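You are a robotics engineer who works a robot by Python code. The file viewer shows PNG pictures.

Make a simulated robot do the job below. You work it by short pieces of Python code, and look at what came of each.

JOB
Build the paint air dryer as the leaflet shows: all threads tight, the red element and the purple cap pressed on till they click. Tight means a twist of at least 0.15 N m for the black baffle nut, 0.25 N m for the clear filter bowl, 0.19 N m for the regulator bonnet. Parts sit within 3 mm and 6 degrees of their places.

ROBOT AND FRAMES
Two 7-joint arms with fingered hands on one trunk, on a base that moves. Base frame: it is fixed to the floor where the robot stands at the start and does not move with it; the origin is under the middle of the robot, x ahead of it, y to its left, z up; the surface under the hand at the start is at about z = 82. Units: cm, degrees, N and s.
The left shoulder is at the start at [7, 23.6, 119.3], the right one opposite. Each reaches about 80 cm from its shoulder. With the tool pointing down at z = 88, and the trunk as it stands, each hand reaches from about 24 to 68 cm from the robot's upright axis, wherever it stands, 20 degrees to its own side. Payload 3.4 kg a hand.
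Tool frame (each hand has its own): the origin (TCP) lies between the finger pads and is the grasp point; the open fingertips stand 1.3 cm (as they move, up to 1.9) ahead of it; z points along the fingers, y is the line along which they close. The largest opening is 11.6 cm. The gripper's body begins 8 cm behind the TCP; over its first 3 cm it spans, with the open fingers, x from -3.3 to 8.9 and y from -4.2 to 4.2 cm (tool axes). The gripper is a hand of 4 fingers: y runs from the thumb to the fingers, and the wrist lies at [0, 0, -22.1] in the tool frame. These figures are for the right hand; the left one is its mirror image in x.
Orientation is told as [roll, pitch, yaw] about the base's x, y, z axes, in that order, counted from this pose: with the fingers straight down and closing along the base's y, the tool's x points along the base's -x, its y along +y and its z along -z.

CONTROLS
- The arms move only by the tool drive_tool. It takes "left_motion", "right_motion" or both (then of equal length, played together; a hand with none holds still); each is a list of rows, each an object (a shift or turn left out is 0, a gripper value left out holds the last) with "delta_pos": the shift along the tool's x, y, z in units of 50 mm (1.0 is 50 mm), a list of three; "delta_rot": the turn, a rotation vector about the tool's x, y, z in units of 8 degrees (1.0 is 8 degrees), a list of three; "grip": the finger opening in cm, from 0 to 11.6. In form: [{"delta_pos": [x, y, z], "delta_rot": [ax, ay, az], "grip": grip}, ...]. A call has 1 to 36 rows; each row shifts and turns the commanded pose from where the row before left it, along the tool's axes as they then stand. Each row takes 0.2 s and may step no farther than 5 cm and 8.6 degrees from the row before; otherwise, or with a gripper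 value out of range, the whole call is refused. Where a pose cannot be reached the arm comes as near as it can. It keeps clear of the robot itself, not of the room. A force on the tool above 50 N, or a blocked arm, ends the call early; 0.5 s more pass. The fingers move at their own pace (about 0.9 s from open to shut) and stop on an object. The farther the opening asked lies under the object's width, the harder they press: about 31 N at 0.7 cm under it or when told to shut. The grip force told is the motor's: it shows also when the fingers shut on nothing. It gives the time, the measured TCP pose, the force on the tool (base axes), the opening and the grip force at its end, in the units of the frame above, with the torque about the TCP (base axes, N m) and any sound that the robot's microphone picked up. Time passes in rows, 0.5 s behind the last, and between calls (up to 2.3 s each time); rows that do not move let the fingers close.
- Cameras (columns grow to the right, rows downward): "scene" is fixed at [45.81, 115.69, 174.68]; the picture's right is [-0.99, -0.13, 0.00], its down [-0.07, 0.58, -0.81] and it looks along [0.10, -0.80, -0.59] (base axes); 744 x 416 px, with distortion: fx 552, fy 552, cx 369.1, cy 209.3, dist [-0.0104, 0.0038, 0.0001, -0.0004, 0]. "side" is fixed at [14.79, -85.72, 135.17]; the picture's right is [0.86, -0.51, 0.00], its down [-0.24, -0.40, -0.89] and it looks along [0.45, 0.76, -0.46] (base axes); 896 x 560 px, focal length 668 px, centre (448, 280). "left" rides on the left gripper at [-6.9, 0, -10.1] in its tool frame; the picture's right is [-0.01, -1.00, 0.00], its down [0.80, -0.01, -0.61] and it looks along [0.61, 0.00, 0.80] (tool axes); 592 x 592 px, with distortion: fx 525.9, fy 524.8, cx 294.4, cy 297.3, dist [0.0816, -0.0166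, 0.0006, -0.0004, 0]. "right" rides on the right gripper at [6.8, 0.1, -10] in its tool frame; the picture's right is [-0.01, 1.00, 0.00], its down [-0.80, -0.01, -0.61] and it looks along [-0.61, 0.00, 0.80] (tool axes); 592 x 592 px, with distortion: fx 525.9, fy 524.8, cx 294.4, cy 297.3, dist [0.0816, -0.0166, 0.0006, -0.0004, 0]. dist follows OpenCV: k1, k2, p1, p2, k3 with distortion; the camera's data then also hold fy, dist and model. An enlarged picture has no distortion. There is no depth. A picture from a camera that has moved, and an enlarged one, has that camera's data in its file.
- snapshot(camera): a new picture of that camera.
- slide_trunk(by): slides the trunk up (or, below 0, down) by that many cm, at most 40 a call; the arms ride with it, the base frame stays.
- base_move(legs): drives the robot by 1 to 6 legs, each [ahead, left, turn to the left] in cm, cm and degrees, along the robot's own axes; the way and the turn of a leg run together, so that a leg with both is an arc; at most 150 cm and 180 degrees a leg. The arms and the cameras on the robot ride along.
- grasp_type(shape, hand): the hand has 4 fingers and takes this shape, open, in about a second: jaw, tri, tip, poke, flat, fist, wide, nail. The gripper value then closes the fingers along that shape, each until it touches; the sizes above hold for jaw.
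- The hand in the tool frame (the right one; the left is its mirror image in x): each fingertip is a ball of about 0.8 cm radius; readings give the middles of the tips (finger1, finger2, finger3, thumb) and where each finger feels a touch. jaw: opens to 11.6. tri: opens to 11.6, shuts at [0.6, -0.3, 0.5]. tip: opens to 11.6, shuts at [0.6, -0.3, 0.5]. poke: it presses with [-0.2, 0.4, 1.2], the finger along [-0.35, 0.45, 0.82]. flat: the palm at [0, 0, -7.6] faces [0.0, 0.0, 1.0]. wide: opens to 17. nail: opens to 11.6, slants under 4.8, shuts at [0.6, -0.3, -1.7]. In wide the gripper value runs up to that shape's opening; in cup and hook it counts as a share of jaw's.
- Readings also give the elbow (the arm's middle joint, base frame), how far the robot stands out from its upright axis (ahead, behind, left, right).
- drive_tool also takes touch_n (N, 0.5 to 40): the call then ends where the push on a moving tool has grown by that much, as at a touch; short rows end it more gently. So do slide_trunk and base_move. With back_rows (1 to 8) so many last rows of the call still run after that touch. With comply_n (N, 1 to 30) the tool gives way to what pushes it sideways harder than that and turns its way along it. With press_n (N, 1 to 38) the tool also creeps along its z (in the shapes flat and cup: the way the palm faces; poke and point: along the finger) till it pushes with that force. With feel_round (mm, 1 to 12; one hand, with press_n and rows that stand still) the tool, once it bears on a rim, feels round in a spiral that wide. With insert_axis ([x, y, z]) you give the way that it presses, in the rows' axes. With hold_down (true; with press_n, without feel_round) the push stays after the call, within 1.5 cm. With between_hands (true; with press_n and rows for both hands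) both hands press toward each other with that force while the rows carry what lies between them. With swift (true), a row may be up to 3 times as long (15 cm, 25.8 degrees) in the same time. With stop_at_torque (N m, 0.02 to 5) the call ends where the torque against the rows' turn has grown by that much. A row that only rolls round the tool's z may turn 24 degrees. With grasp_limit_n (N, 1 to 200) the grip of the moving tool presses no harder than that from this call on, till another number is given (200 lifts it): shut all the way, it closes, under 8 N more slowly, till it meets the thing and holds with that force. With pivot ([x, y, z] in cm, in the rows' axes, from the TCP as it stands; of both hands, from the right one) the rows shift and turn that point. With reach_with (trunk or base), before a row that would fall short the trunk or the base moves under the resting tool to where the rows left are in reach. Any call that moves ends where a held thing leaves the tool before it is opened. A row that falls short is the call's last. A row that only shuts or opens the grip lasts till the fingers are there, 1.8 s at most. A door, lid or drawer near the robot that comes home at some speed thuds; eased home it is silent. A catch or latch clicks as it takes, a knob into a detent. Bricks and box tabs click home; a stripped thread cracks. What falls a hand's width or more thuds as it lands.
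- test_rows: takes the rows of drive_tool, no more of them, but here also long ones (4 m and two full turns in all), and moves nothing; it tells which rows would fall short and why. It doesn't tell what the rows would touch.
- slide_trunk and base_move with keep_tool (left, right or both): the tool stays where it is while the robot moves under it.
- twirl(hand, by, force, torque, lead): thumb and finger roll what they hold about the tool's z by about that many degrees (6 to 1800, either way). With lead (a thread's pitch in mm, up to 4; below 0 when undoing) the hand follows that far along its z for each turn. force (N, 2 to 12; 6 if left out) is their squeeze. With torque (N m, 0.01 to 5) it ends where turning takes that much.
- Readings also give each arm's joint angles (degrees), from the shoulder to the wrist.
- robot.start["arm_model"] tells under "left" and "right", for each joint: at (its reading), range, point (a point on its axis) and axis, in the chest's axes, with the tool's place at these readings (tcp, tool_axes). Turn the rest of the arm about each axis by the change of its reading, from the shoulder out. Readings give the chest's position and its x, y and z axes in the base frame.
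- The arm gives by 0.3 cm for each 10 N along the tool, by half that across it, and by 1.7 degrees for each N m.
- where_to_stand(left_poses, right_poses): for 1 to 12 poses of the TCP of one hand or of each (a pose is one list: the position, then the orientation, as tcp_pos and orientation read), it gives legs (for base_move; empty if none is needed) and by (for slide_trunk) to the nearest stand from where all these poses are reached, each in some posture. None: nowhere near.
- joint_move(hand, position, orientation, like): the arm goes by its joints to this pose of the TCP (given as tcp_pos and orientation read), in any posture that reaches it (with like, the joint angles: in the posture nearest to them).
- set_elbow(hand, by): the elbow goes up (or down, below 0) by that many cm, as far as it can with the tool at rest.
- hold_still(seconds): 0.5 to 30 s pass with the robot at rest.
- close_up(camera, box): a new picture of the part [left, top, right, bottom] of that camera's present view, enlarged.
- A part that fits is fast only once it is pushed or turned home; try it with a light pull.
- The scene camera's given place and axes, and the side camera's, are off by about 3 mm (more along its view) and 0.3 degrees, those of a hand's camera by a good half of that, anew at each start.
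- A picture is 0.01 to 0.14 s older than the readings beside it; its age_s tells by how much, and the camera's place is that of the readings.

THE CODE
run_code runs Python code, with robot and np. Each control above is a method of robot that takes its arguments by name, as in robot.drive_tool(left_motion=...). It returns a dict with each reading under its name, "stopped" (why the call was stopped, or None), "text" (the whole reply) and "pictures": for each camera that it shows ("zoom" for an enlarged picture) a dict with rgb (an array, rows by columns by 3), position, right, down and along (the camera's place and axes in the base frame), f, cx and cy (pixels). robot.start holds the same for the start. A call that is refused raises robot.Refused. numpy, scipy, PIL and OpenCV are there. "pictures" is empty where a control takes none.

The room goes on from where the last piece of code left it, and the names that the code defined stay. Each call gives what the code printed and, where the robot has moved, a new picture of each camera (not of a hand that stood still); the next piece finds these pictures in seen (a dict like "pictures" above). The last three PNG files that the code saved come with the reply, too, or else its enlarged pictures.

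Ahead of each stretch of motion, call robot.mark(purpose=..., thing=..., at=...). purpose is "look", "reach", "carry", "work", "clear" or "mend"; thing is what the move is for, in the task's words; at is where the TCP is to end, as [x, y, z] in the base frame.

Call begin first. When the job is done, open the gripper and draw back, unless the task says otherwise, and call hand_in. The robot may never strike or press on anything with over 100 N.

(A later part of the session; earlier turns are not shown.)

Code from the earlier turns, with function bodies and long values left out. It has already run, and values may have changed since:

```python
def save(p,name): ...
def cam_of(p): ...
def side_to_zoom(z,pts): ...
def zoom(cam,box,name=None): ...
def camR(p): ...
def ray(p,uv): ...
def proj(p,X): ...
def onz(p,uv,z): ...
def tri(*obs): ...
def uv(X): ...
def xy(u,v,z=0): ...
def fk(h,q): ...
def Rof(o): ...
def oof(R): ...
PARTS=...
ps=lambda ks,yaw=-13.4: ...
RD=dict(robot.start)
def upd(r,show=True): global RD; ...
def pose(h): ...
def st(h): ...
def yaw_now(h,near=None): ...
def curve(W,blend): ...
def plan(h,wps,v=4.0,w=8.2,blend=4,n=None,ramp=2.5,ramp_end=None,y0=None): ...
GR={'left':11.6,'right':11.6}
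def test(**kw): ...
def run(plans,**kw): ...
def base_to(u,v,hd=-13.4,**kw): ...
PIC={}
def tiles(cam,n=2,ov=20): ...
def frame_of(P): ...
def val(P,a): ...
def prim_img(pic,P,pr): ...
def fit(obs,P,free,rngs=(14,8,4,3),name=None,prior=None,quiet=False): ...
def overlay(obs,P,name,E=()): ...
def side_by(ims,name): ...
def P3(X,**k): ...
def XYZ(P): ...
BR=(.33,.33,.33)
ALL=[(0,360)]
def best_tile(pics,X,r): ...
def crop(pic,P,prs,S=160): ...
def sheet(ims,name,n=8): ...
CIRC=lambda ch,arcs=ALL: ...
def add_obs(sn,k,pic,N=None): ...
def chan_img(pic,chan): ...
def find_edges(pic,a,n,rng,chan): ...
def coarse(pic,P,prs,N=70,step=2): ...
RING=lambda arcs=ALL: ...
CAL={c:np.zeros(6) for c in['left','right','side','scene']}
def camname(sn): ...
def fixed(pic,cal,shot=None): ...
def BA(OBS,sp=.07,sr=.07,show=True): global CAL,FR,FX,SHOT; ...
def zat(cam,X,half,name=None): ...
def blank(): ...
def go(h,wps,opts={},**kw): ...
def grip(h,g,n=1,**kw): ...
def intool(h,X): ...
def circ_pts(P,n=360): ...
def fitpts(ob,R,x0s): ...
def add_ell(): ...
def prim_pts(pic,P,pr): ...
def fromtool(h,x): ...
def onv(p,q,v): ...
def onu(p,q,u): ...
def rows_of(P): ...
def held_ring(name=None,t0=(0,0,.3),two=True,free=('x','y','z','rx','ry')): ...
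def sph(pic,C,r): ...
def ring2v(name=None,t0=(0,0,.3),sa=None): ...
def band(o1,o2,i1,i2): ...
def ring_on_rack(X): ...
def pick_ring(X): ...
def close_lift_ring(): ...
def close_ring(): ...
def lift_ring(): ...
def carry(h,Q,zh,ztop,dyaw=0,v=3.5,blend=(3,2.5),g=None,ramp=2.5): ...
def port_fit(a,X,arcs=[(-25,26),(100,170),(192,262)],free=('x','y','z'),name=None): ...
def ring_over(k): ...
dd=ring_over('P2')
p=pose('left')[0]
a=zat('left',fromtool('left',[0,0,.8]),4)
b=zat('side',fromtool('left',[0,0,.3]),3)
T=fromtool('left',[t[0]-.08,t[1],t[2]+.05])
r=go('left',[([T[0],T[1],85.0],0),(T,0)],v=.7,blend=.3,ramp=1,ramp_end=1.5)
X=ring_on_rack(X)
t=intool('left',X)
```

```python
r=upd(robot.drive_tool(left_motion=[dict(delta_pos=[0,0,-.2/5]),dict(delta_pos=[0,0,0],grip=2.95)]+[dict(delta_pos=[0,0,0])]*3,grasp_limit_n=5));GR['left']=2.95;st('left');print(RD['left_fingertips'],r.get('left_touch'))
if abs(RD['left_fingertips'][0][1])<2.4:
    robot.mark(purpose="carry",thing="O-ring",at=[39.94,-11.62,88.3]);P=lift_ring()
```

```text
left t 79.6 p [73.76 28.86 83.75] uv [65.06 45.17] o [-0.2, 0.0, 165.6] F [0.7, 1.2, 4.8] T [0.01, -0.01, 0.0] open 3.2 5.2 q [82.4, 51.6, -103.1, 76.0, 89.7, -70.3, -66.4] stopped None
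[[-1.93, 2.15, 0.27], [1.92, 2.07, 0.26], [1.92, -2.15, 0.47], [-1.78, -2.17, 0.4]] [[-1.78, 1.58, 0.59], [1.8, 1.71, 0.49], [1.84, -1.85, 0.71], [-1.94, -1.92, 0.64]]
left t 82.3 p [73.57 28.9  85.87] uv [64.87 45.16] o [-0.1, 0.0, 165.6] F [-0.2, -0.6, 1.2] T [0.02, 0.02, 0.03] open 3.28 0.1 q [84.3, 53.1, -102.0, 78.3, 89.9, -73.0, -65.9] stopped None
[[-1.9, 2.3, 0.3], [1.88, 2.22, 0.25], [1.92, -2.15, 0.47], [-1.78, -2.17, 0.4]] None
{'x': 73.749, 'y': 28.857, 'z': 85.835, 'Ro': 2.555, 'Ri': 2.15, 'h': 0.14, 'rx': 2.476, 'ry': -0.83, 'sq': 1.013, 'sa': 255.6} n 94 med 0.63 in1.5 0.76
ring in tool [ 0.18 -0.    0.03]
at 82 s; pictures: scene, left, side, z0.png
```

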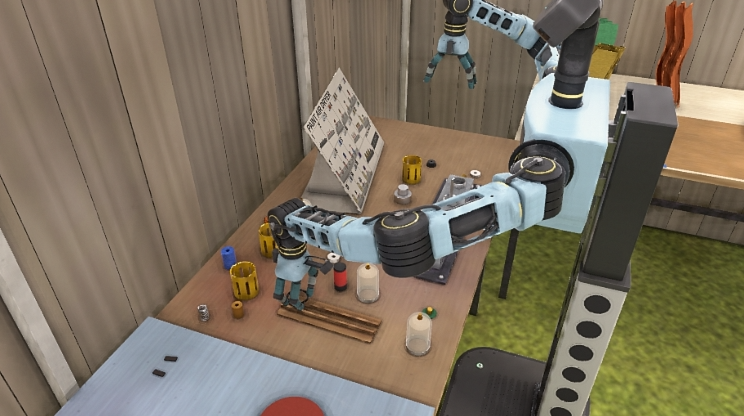

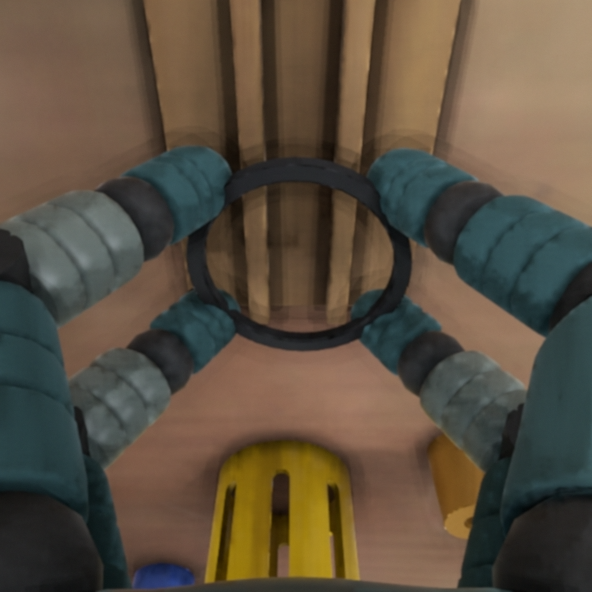

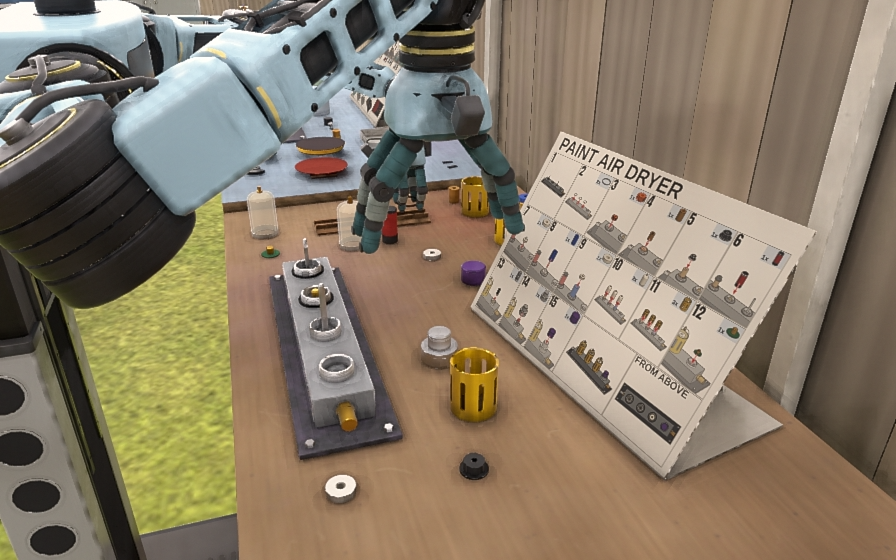

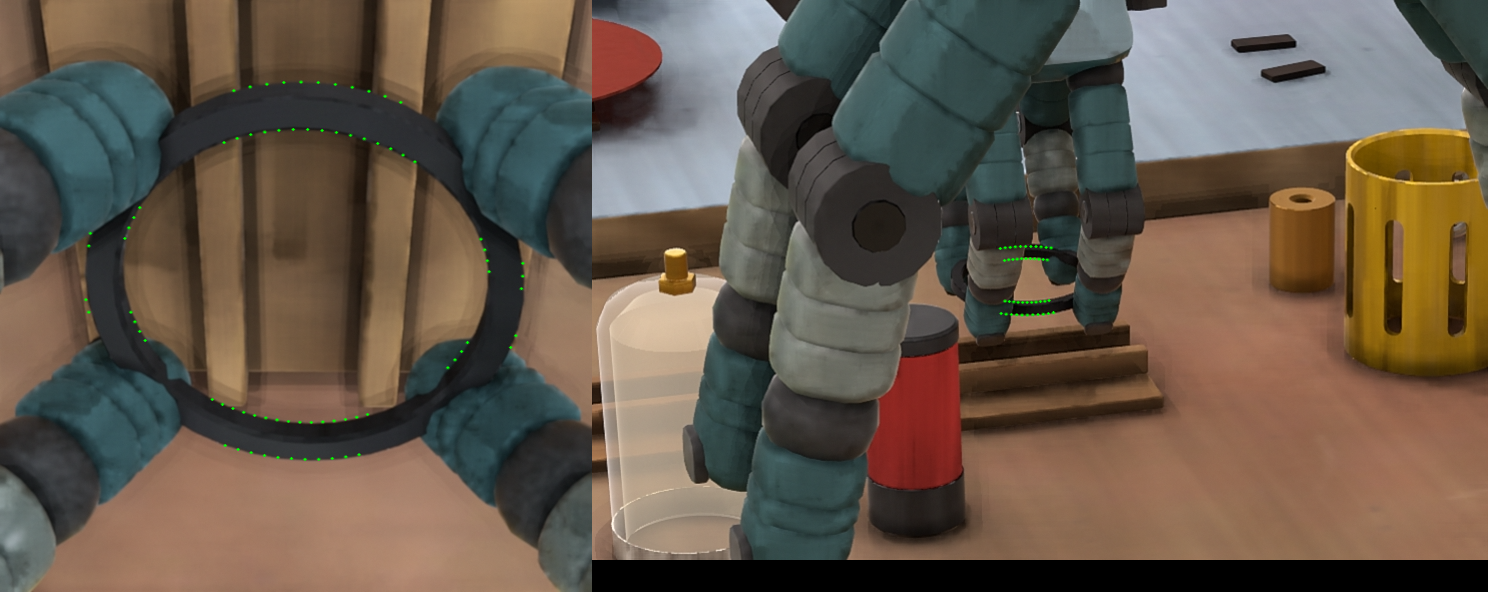

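```python
r=carry('left',FX['P3']+xy(-.15,0),90.4,100,v=3.5,ramp=3,blend=(4,2));print(RD['left_fingertips'],r.get('left_touch'))
dd=ring_over('P3');print(uv(dd))
```

```text
left t 88.3 p [ 39.72 -11.75  90.38] uv [41.36 -2.23] o [-0.1, 0.0, 165.6] F [0.3, -1.2, 0.4] T [0.02, 0.0, 0.0] open 3.34 0.1 q [92.5, -9.6, -102.9, 95.0, 91.3, -76.5, 12.8] stopped None
   err [-0.07 -0.16 -0.02] rows 25
[[-1.9, 2.3, 0.3], [1.88, 2.22, 0.25], [1.92, -2.15, 0.47], [-1.82, -2.28, 0.36]] None
{'x': 39.922, 'y': -11.607, 'z': 90.363, 'Ro': 2.555, 'Ri': 2.15, 'h': 0.14, 'rx': 4.191, 'ry': -0.946, 'sq': 1.007, 'sa': 255.6} n 98 med 0.38 in1.5 0.94
ring [41.53 -2.04 90.36] [ 0.16 -0.19  0.02]
{'x': 39.962, 'y': -11.605, 'z': 88.282, 'R': 2.0} n 45 med 0.21 in1.5 0.91
port [41.56 -2.03 88.28]
[ 0.04  0.01 -2.08]
at 88 s; pictures: scene, left, side, z0.png, z1.png
```

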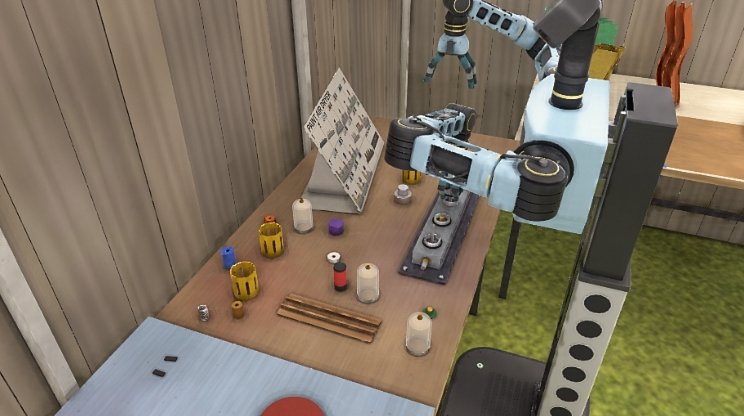

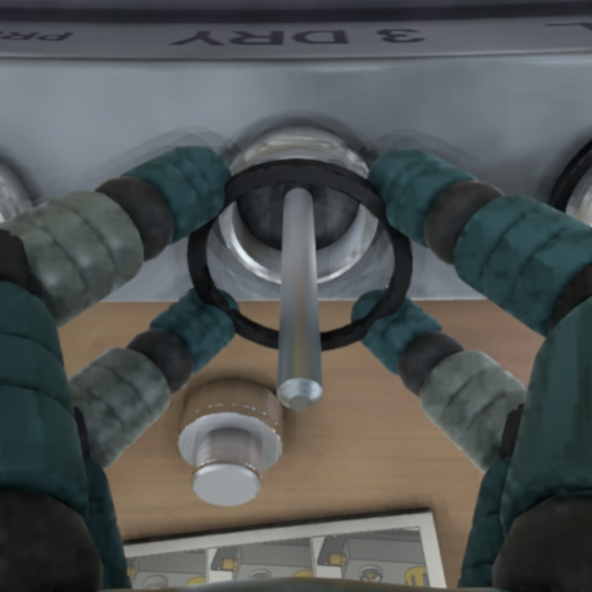

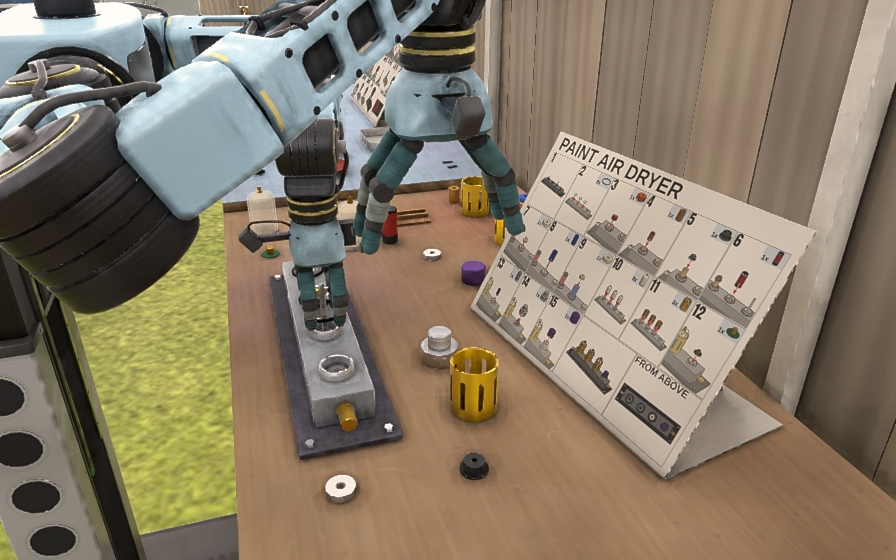

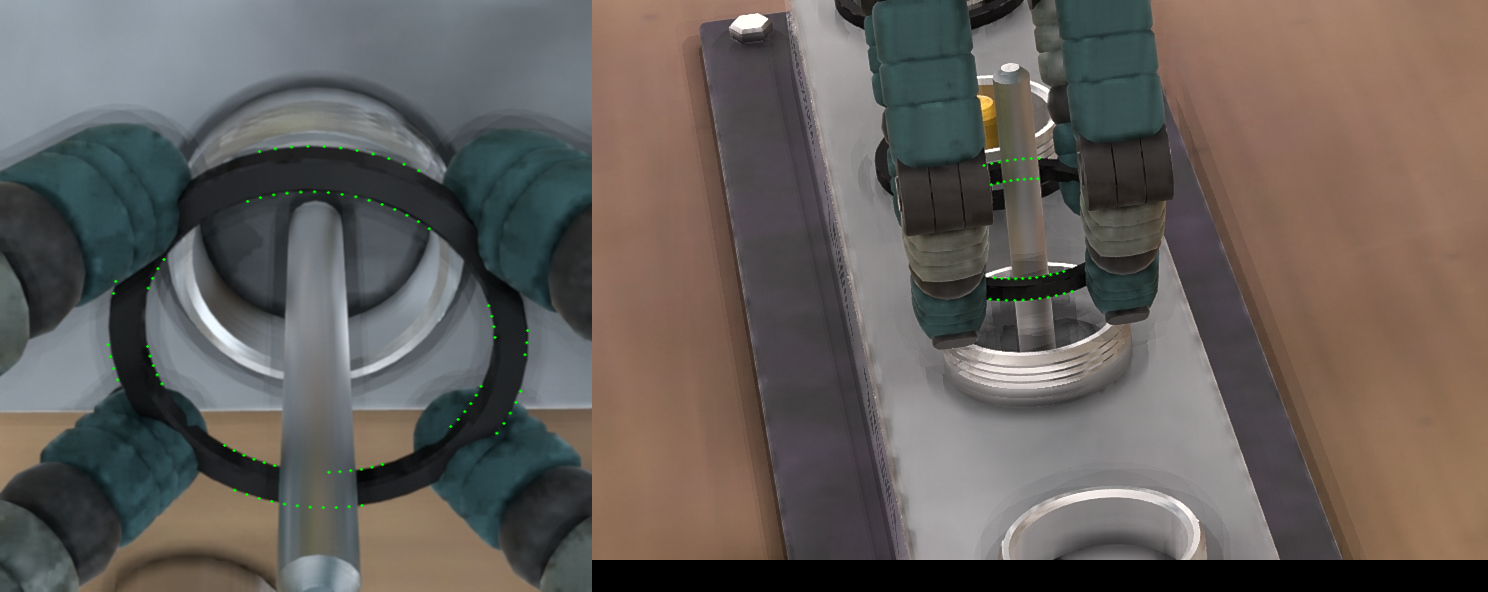

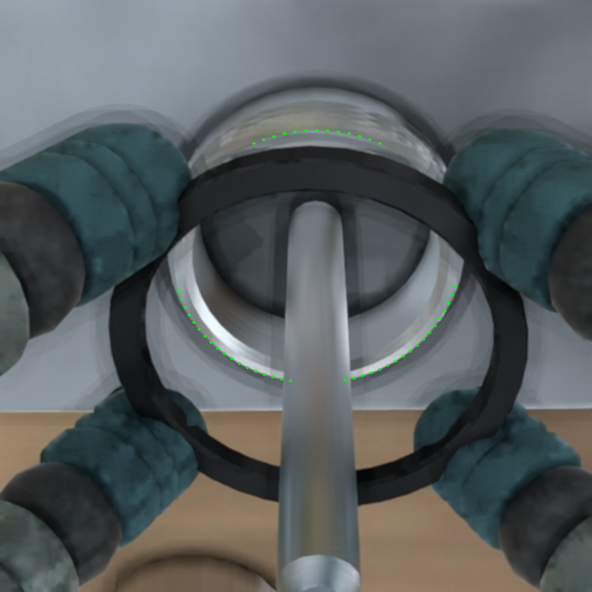

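```python
p=pose('left')[0];T=p+dd;T[2]=88.3
r=go('left',[([T[0],T[1],89.6],0),(T,0)],v=.6,blend=.3,ramp=1,ramp_end=1.5)
a=zat('left',fromtool('left',[0,0,.3]),4)
Pp,prs=port_fit(a,FX['P3']);t=intool('left',XYZ(Pp));print(t)
if np.hypot(t[0]-.15,t[1]+.1)<.25:
    robot.mark(purpose="clear",thing="O-ring",at=list(pose('left')[0]))
    r=grip('left',4.9)
a2=zat('left',fromtool('left',[0,0,.8]),4)
side_by([a,a2],'z0.png')
```

```text
left t 89.8 p [ 39.85 -11.65  88.38] uv [41.46 -2.1 ] o [-0.1, -0.1, 165.7] F [-0.5, -0.4, 0.1] T [-0.03, 0.03, -0.02] open 3.34 0.0 q [90.4, -10.0, -105.1, 94.0, 89.3, -74.8, 12.7] stopped None
   err [0.09 0.1  0.08] rows 5
{'x': 39.909, 'y': -11.687, 'z': 88.314, 'R': 2.0} n 48 med 0.23 in1.5 1.0
port [41.53 -2.12 88.31]
[0.07 0.02 0.07]
left t 91.0 p [ 39.84 -11.65  88.39] uv [41.46 -2.1 ] o [-0.1, 0.0, 165.7] F [-1.0, -0.4, 0.8] T [0.02, -0.01, -0.01] open 4.92 0.0 q [90.4, -10.0, -105.1, 94.1, 89.2, -74.8, 12.7] stopped None
  tips [[-1.91, 3.22, 0.35], [1.86, 3.24, 0.43], [1.88, -3.24, 0.39], [-1.8, -3.24, 0.45]]
at 91 s; pictures: scene, left, side, z0.png
```

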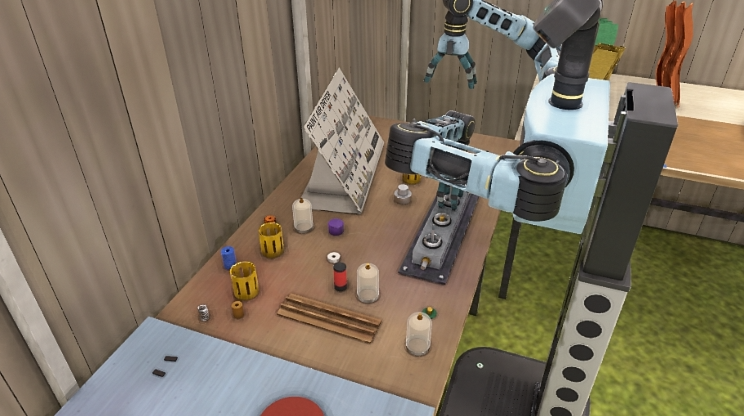

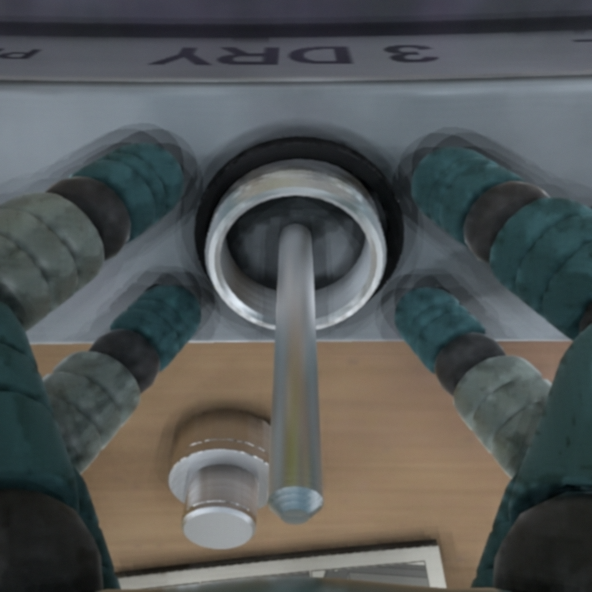

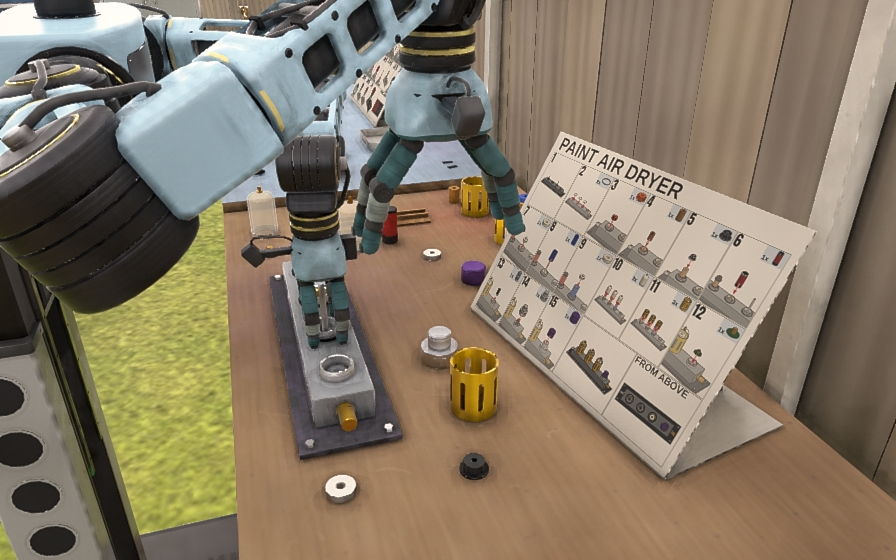

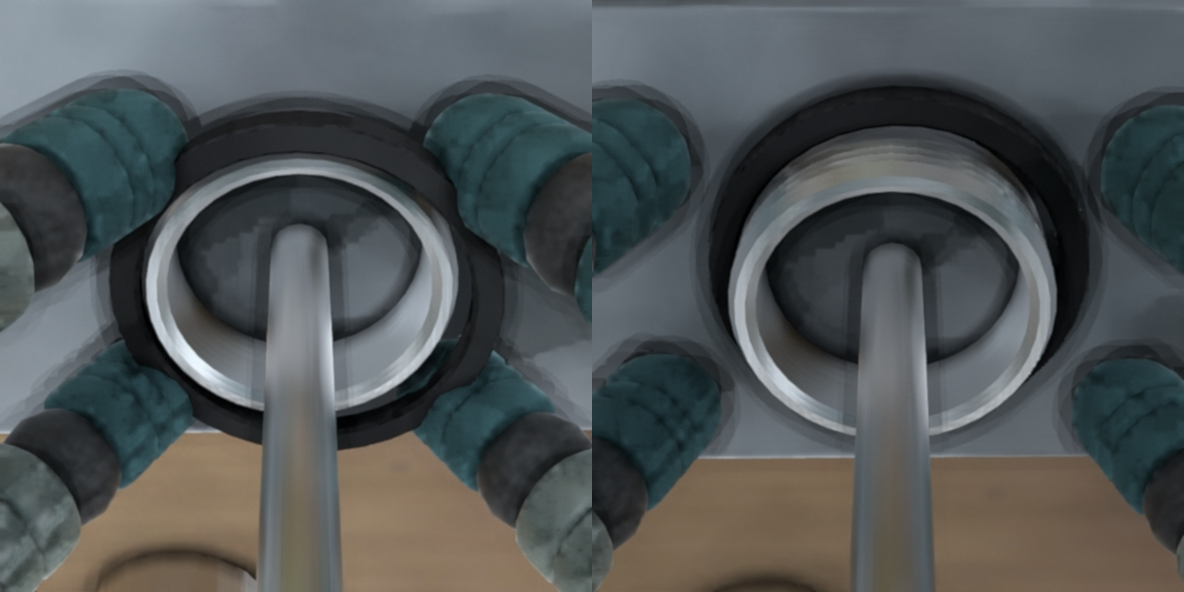

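```python
for k in PARTS:
    if k in FX: PARTS[k]=list(FX[k][:2])+[PARTS[k][2]]
def ws(L=(),R=(),yaw=160,yr=60):
    kw={}
    if L: kw['left_poses']=[list(map(float,PARTS[k][:2]))+[z,0,0,yaw] for k in L for z in(PARTS[k][2],99)][:12]
    if R: kw['right_poses']=[list(map(float,PARTS[k][:2]))+[z,0,0,yr] for k in R for z in(PARTS[k][2],99)]
    r=robot.where_to_stand(**kw)
    if r['legs'] is None: print(L,R,None);return
    x,y,a=RD['robot x, y, heading']
    for l in r['legs']:
        m=np.radians(a);x,y=x+l[0]*np.cos(m)-l[1]*np.sin(m),y+l[0]*np.sin(m)+l[1]*np.cos(m);a+=l[2]
    print(L,R,uv([x,y]),round(a+13.4),r['by'])
ws(['orange','P1']);ws(['brown','P1']);ws(['orange','brown','P1']);ws(['blue','P3']);ws(['spring','P4']);ws(['bowlC','P3']);ws(['gA','gB','P1','P2']);ws(['orange']);ws(['brown','P1'],['nut','P1']);ws(['brown'],['orange']);ws(['blue','wA','red','P2','P3'],['wB','P3'])
blank()
```

```text
['orange', 'P1'] () [ 19.81 -11.54] -60 10.0
['brown', 'P1'] () [19.61 25.96] -15 0.0
['orange', 'brown', 'P1'] () None
['blue', 'P3'] () [19.65 18.46] -60 0.0
['spring', 'P4'] () [27.19 11.  ] -15 0.0
['bowlC', 'P3'] () [19.73  3.46] -15 0.0
['gA', 'gB', 'P1', 'P2'] () [19.61 25.96] -30 0.0
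['orange'] () [27.23  3.5 ] -15 0.0
['brown', 'P1'] ['nut', 'P1'] None
['brown'] ['orange'] [27.15 18.5 ] 15 0.0
['blue', 'wA', 'red', 'P2', 'P3'] ['wB', 'P3'] None
at 91 s; pictures: scene, side, n.png
```

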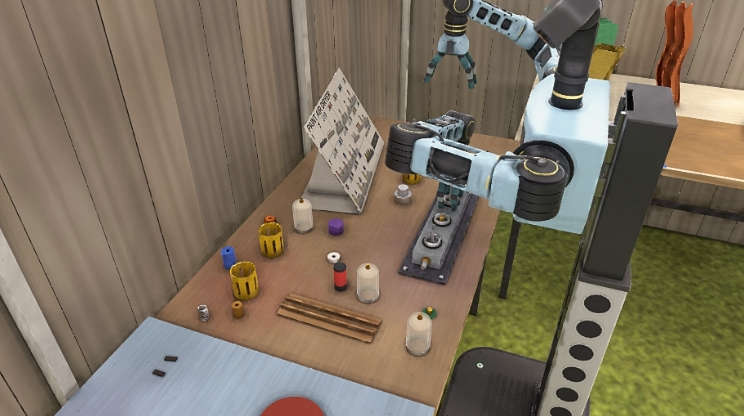

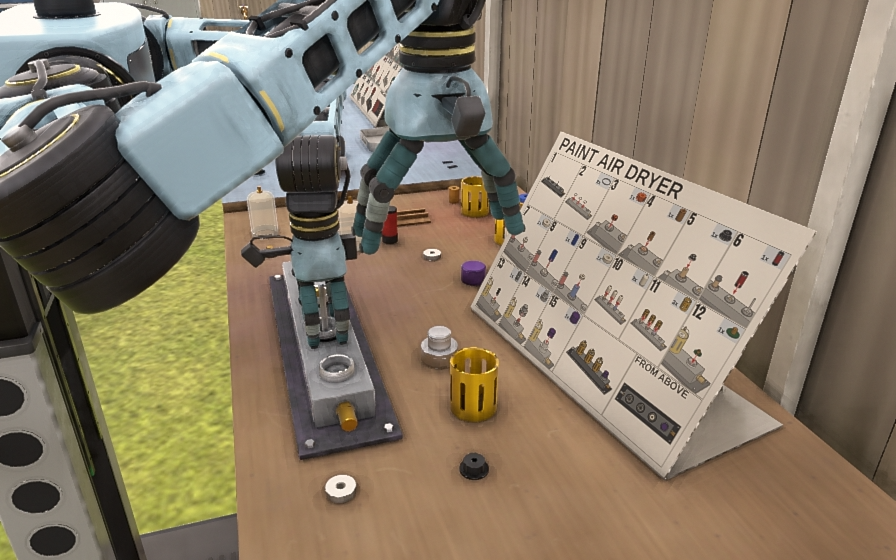

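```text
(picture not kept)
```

```python
robot.mark(purpose="clear",thing="O-ring",at=list(xy(50,20,102)))
p=pose('left')[0]
r=go('left',[([p[0],p[1],100.5],0),(xy(50,20,102),-8)],v=4.2,blend=3,ramp=2)
robot.mark(purpose="reach",thing="orange deflector",at=[88.2,-1.0,83.4])
r=upd(robot.grasp_type(shape='tri',hand='left'));GR['left']=11.6;st('left');print(RD['left_fingertips'])
r=base_to(24,6,-23.4);st('left');st('right')
side_by([zat('left',[88.2,-1,83.5],5),zat('scene',[88.2,-1,83.5],5)],'z0.png')
```

```text
left t 93.8 p [ 53.28   7.95 102.01] uv [49.99 20.08] o [0.2, -0.2, 157.8] F [-0.6, 0.3, -0.2] T [0.0, 0.02, -0.01] open 4.92 0.1 q [100.5, 38.8, -91.3, 118.7, 99.9, -90.5, -19.4] stopped None
   err [0.01 0.08 0.01] rows 11
left t 94.7 p [ 53.29   7.97 102.01] uv [49.99 20.1 ] o [0.1, -0.2, 157.8] F [-0.6, 0.2, -0.2] T [0.0, -0.02, 0.01] open 11.5 0.1 q [100.6, 38.8, -91.4, 118.7, 99.9, -90.6, -19.3] stopped None
[[-1.85, 6.42, 0.51], [1.95, 6.46, 0.52], [1.91, -6.39, 0.53], [-1.79, -6.6, 0.52]]
base [24.17, 0.2, -23.5] [23.47  5.8 ] None
left t 96.5 p [ 63.08  -6.63 101.94] uv [62.9   8.17] o [0.1, -0.3, 147.4] F [-0.5, -0.4, 0.3] T [0.0, 0.0, 0.0] open 11.47 0.1 q [100.6, 38.8, -91.4, 118.6, 99.9, -90.6, -19.4] stopped None
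right t 96.5 p [ 43.81 -49.9  111.86] uv [ 54.18 -38.39] o [0.0, -0.3, 66.2] F [0.4, 0.4, -0.4] T [0.03, -0.02, 0.01] open 11.59 0.0 q [98.4, 83.3, -70.9, 112.4, 102.2, -114.6, -147.7] stopped None
at 96 s; pictures: scene, right, left, side, z0.png
```

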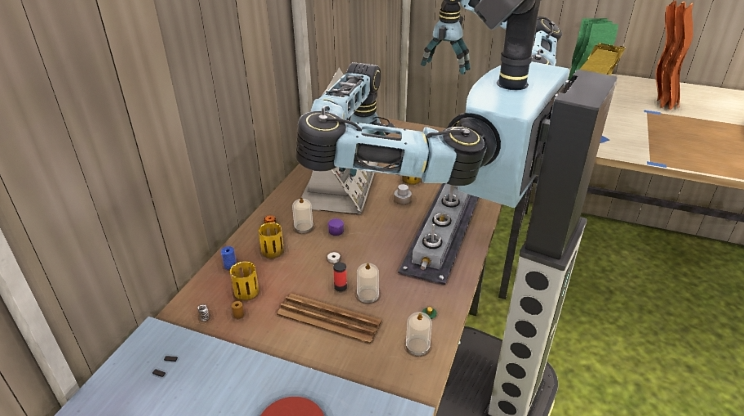

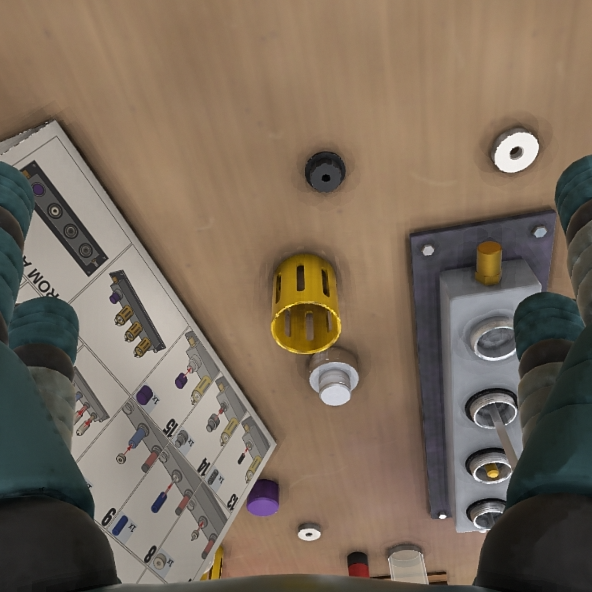

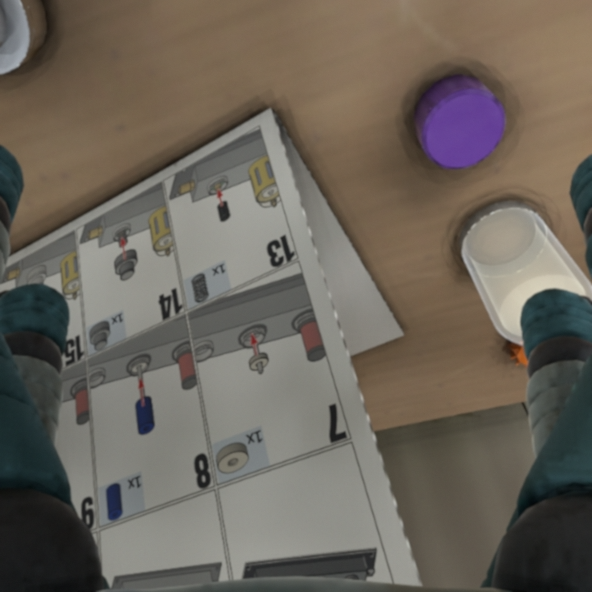

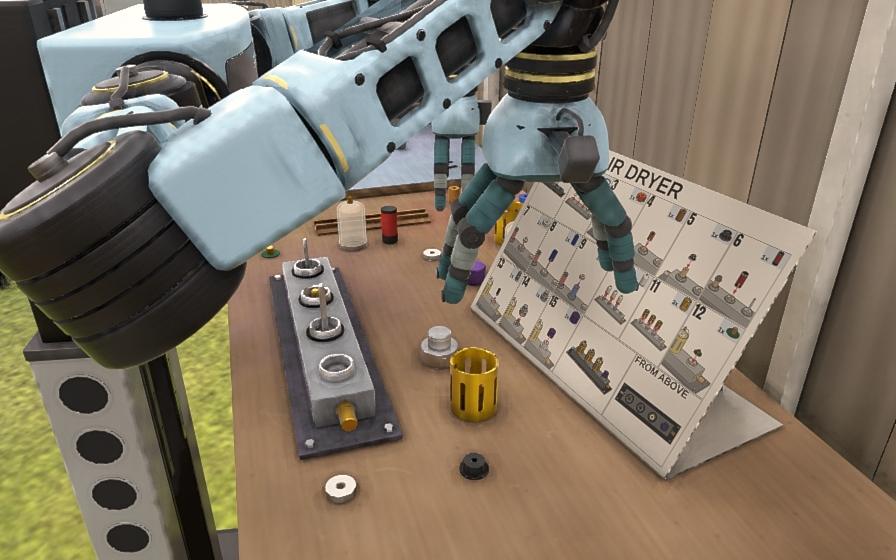

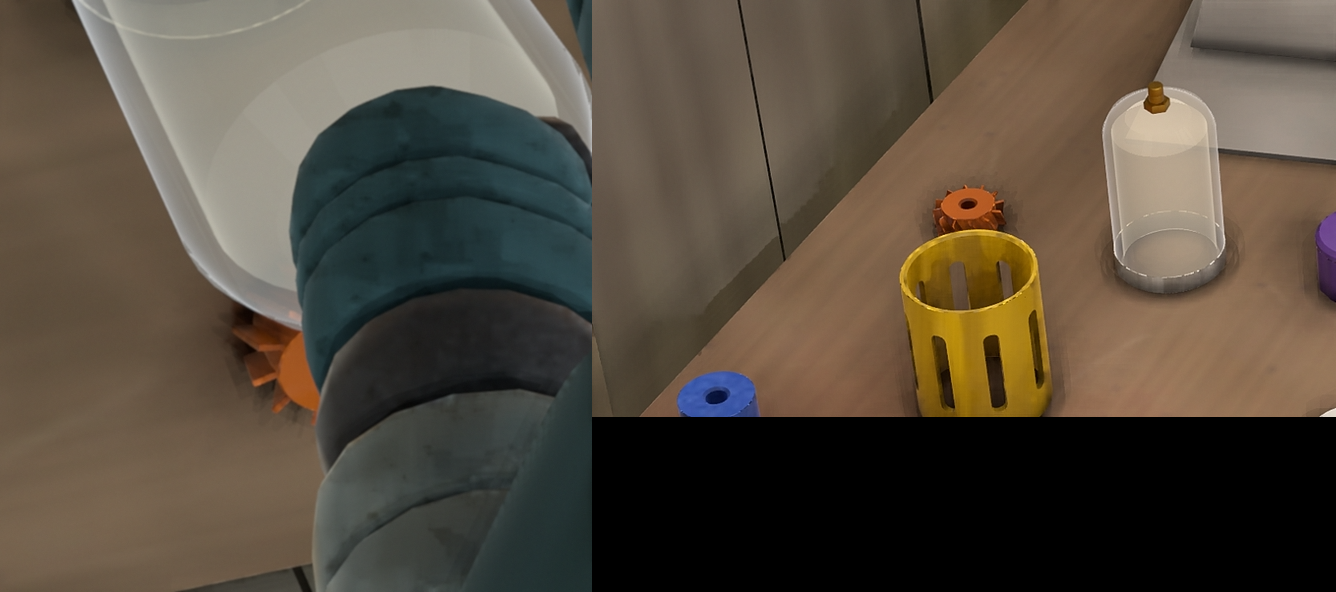

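```python
c=zat('scene',[88.2,-1,83.5],5);r1=[fixed(p,CAL['right']) for p in PIC['r1']]
X=onz(c,(376,204),83.5);print(X,uv(X));print('bowlC',uv(onz(c,(564,86),91.9)),'gB',uv(onz(c,(377,270),89.0)))
PL=plan('left',[(xy(72,19,101.5),0,7),([X[0],X[1],99],0,4.8),([X[0],X[1],95],0)],v=4,blend=[5,2.5],ramp=2,ramp_end=3)
print(test(left=PL))
r=run(dict(left=PL));print(RD['left_fingertips'])
side_by([zat('left',X,3),zat('scene',fromtool('left',[0,0,-3]),8)],'z0.png')
```

```text
[89.38 -2.35 83.5 ] [87.5  18.43 83.5 ]
bowlC [77.59 17.34 91.9 ] gB [80.92 28.88 89.  ]
every row is in reach
left fingertips at the last pose, as now bent (base frame): [[84.1, -6.8, 94.6], [87.3, -8.9, 94.6], [94.4, 2.2, 94.6], [91.3, 4.2, 94.6]]
left t 99.4 p [89.42 -2.29 95.11] uv [87.52 18.5 ] o [0.2, 0.1, 147.3] F [0.7, 0.2, -0.7] T [0.01, 0.0, 0.01] open 4.8 0.1 q [90.8, 30.4, -95.1, 58.1, 93.1, -86.1, -71.6] stopped None
   err [0.04 0.06 0.11] rows 11
[[-1.9, 3.18, 0.5], [1.92, 3.15, 0.48], [1.92, -3.25, 0.47], [-1.83, -3.19, 0.36]]
at 99 s; pictures: scene, left, side, z0.png
```

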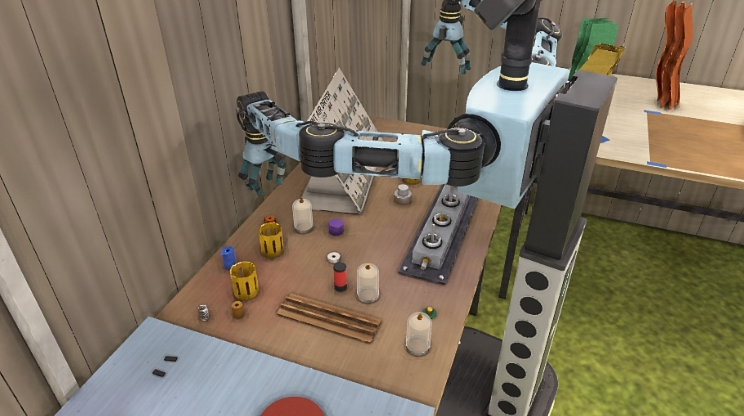

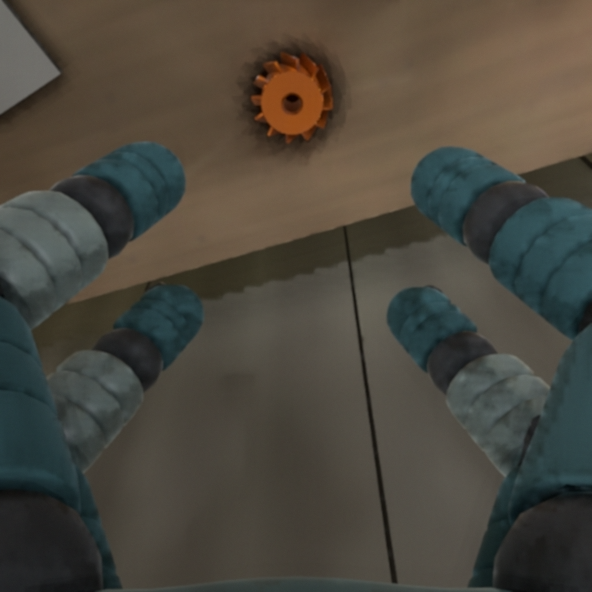

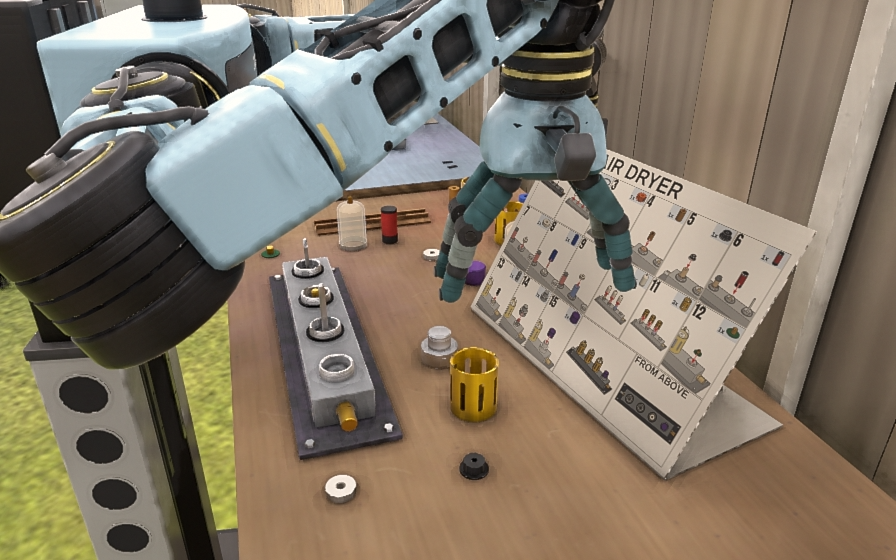

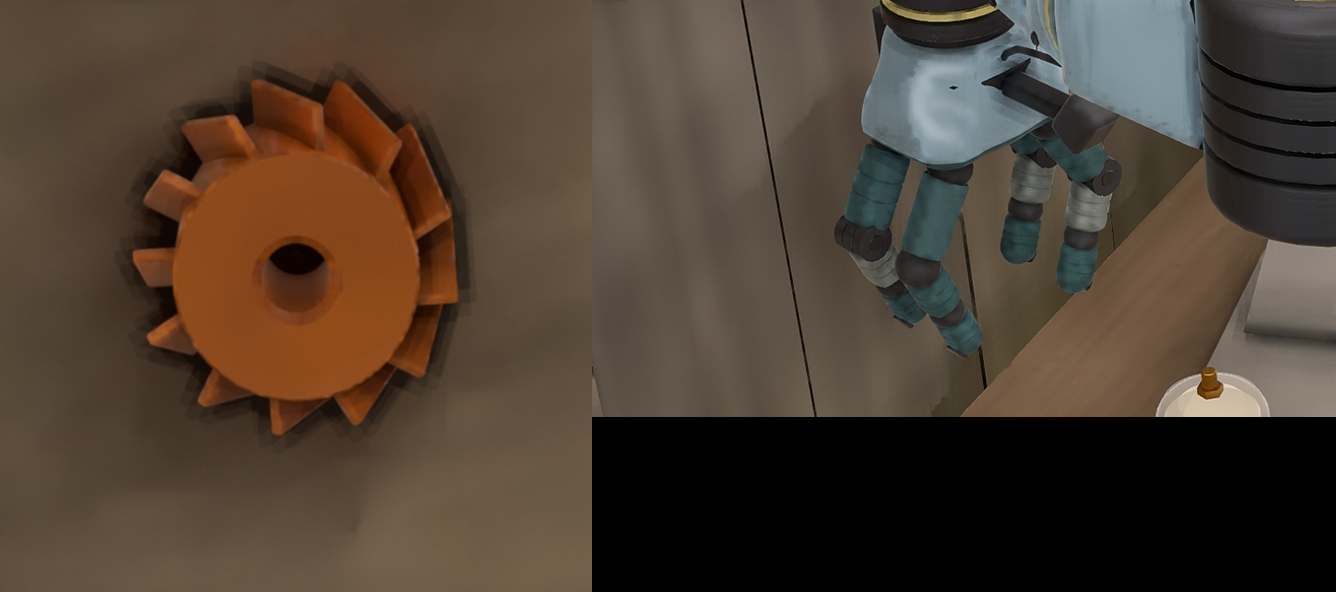

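```python
a=zat('left',X,3);c=zat('scene',X,3)
OR=(1,-.3,-.7)
prs=[(('circ','R',0,ALL),None)];prc=[(('circ','R',0,ALL),BR)]
Xo,e=tri((a,(297,278)),(c,proj(c,X)[0]));print(uv(Xo),e)
P=fit([(a,prs),(c,prc)],P3(Xo,R=1.2),['x','y','z','R'],rngs=(8,5,3),name='z0.png');print(uv(XYZ(P)),intool('left',XYZ(P)))
PO_=P
for q in[(134,250),(200,403),(275,434),(357,424),(457,301),(148,337)]: print(np.linalg.norm((onz(a,q,P['z'])-XYZ(P))[:2]).round(2),end=' ')
L=fixed(robot.snapshot(camera='left')['pictures']['left'],CAL['left'])
print('edge',uv(onz(L,(345,226),82.1)),uv(onz(L,(100,295),82.1)),'leaflet foot',uv(onz(L,(60,73),82.2)))
print('wall seam',uv(tri((L,(345,226)),(c if 0 else zat('scene',[88.2,-1,83.5],5),(192,260)))[0]))
```

```text
[87.52 18.35 83.43] [0.03 0.03]
{'x': 89.378, 'y': -2.458, 'z': 83.419, 'R': 1.24} n 173 med 0.36 in1.5 0.98
[87.51 18.32 83.42] [ 0.04  0.12 11.69]
1.65 1.62 1.61 1.62 1.64 1.63 edge [94.34 18.76 82.1 ] [94.28  4.99 82.1 ] leaflet foot [83.84  9.65 82.2 ]
wall seam [97.85 18.44 77.08]
at 99 s; pictures: z0.png
```

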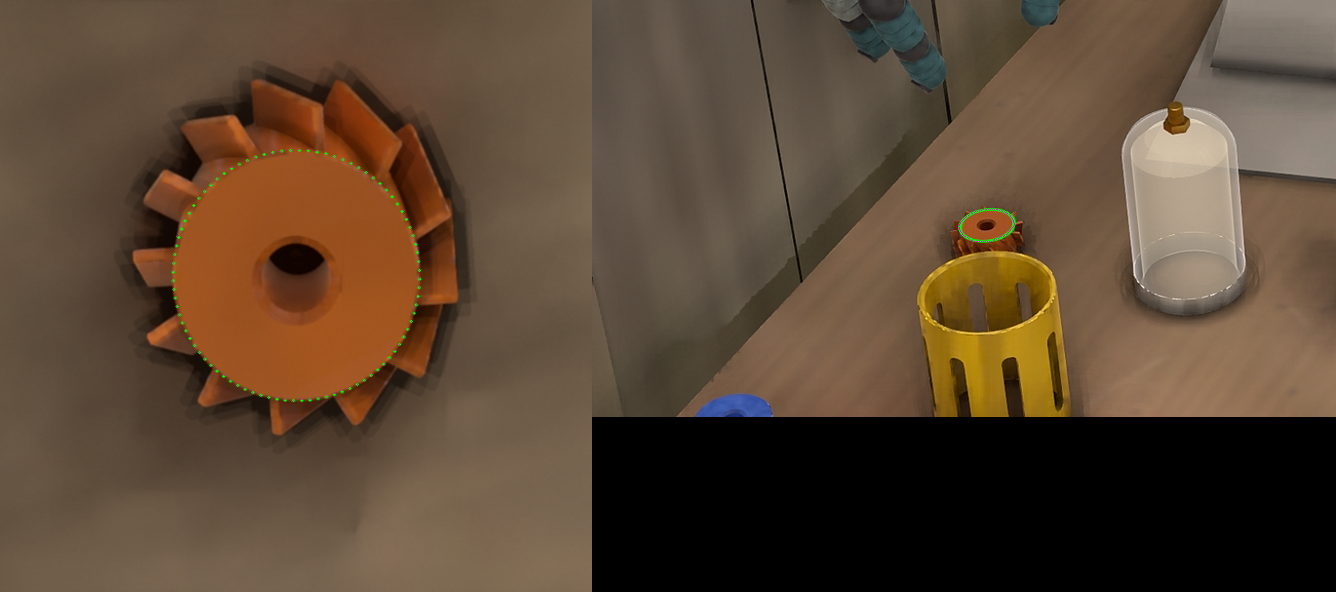

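```python
def xdir(h): return pose(h)[1][:,0]
X=XYZ(PO_);T=X-.08*xdir('left');T[2]=83.55
r=go('left',[([T[0],T[1],90],0,2.9),(T,0)],v=2.5,blend=1,ramp=2,ramp_end=3);print(RD['left_fingertips'],r.get('left_touch'))
TOPC=[(('circ','R',0,ALL),None)]
def top_fit(h,X,R,half=3,prs=TOPC,free=('x','y','z'),N=25,name=None,**k):
    a=zat(h,X,half);P=coarse(a,P3(X,R=R,**k),prs,N=N);P=fit([(a,prs)],P,list(free),rngs=(8,5,3),name=name)
    print('  top',uv(XYZ(P)),'in tool',intool(h,XYZ(P)));return P
P=top_fit('left',X,1.24,name='z0.png');t=intool('left',XYZ(P))
if np.hypot(t[0]-.08,t[1])<.3:
    r=grip('left',0,grasp_limit_n=4);print(r.get('left_touch'))
    P=top_fit('left',X,1.24,name='z1.png')
```

```text
left t 101.5 p [89.15 -2.43 83.5 ] uv [87.29 18.3 ] o [-0.2, -0.1, 147.4] F [0.3, -0.4, 0.5] T [0.0, 0.02, -0.01] open 2.81 0.0 q [78.9, 25.1, -97.1, 48.8, 90.0, -74.4, -74.9] stopped None
   err [-0.16 -0.02 -0.05] rows 8
[[-1.93, 2.24, 0.53], [1.87, 2.27, 0.46], [1.94, -2.22, 0.52], [-1.82, -2.17, 0.39]] None
{'x': 89.412, 'y': -2.505, 'z': 83.395, 'R': 1.24} n 85 med 0.27 in1.5 0.93
  top [87.56 18.28 83.39] in tool [ 0.26 -0.08  0.11]
left t 102.9 p [89.16 -2.44 83.49] uv [87.3  18.29] o [-0.2, 0.0, 147.3] F [-1.1, 1.0, -0.2] T [0.01, 0.03, -0.03] open 0.93 4.4 q [78.9, 25.1, -97.1, 48.8, 90.0, -74.4, -74.9] stopped None
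  tips [[-1.85, 1.13, 0.55], [1.86, 1.29, 0.53], [1.94, -1.33, 0.47], [-1.88, -1.29, 0.35]]
[[-1.44, 0.77, 0.5], [1.43, 0.89, 0.49], [1.42, -0.93, 0.48], [-1.46, -0.88, 0.35]]
{'x': 89.386, 'y': -2.449, 'z': 83.392, 'R': 1.24} n 83 med 0.25 in1.5 0.93
  top [87.52 18.33 83.39] in tool [ 0.2  -0.11  0.1 ]
at 103 s; pictures: scene, left, side, z0.png, z1.png
```

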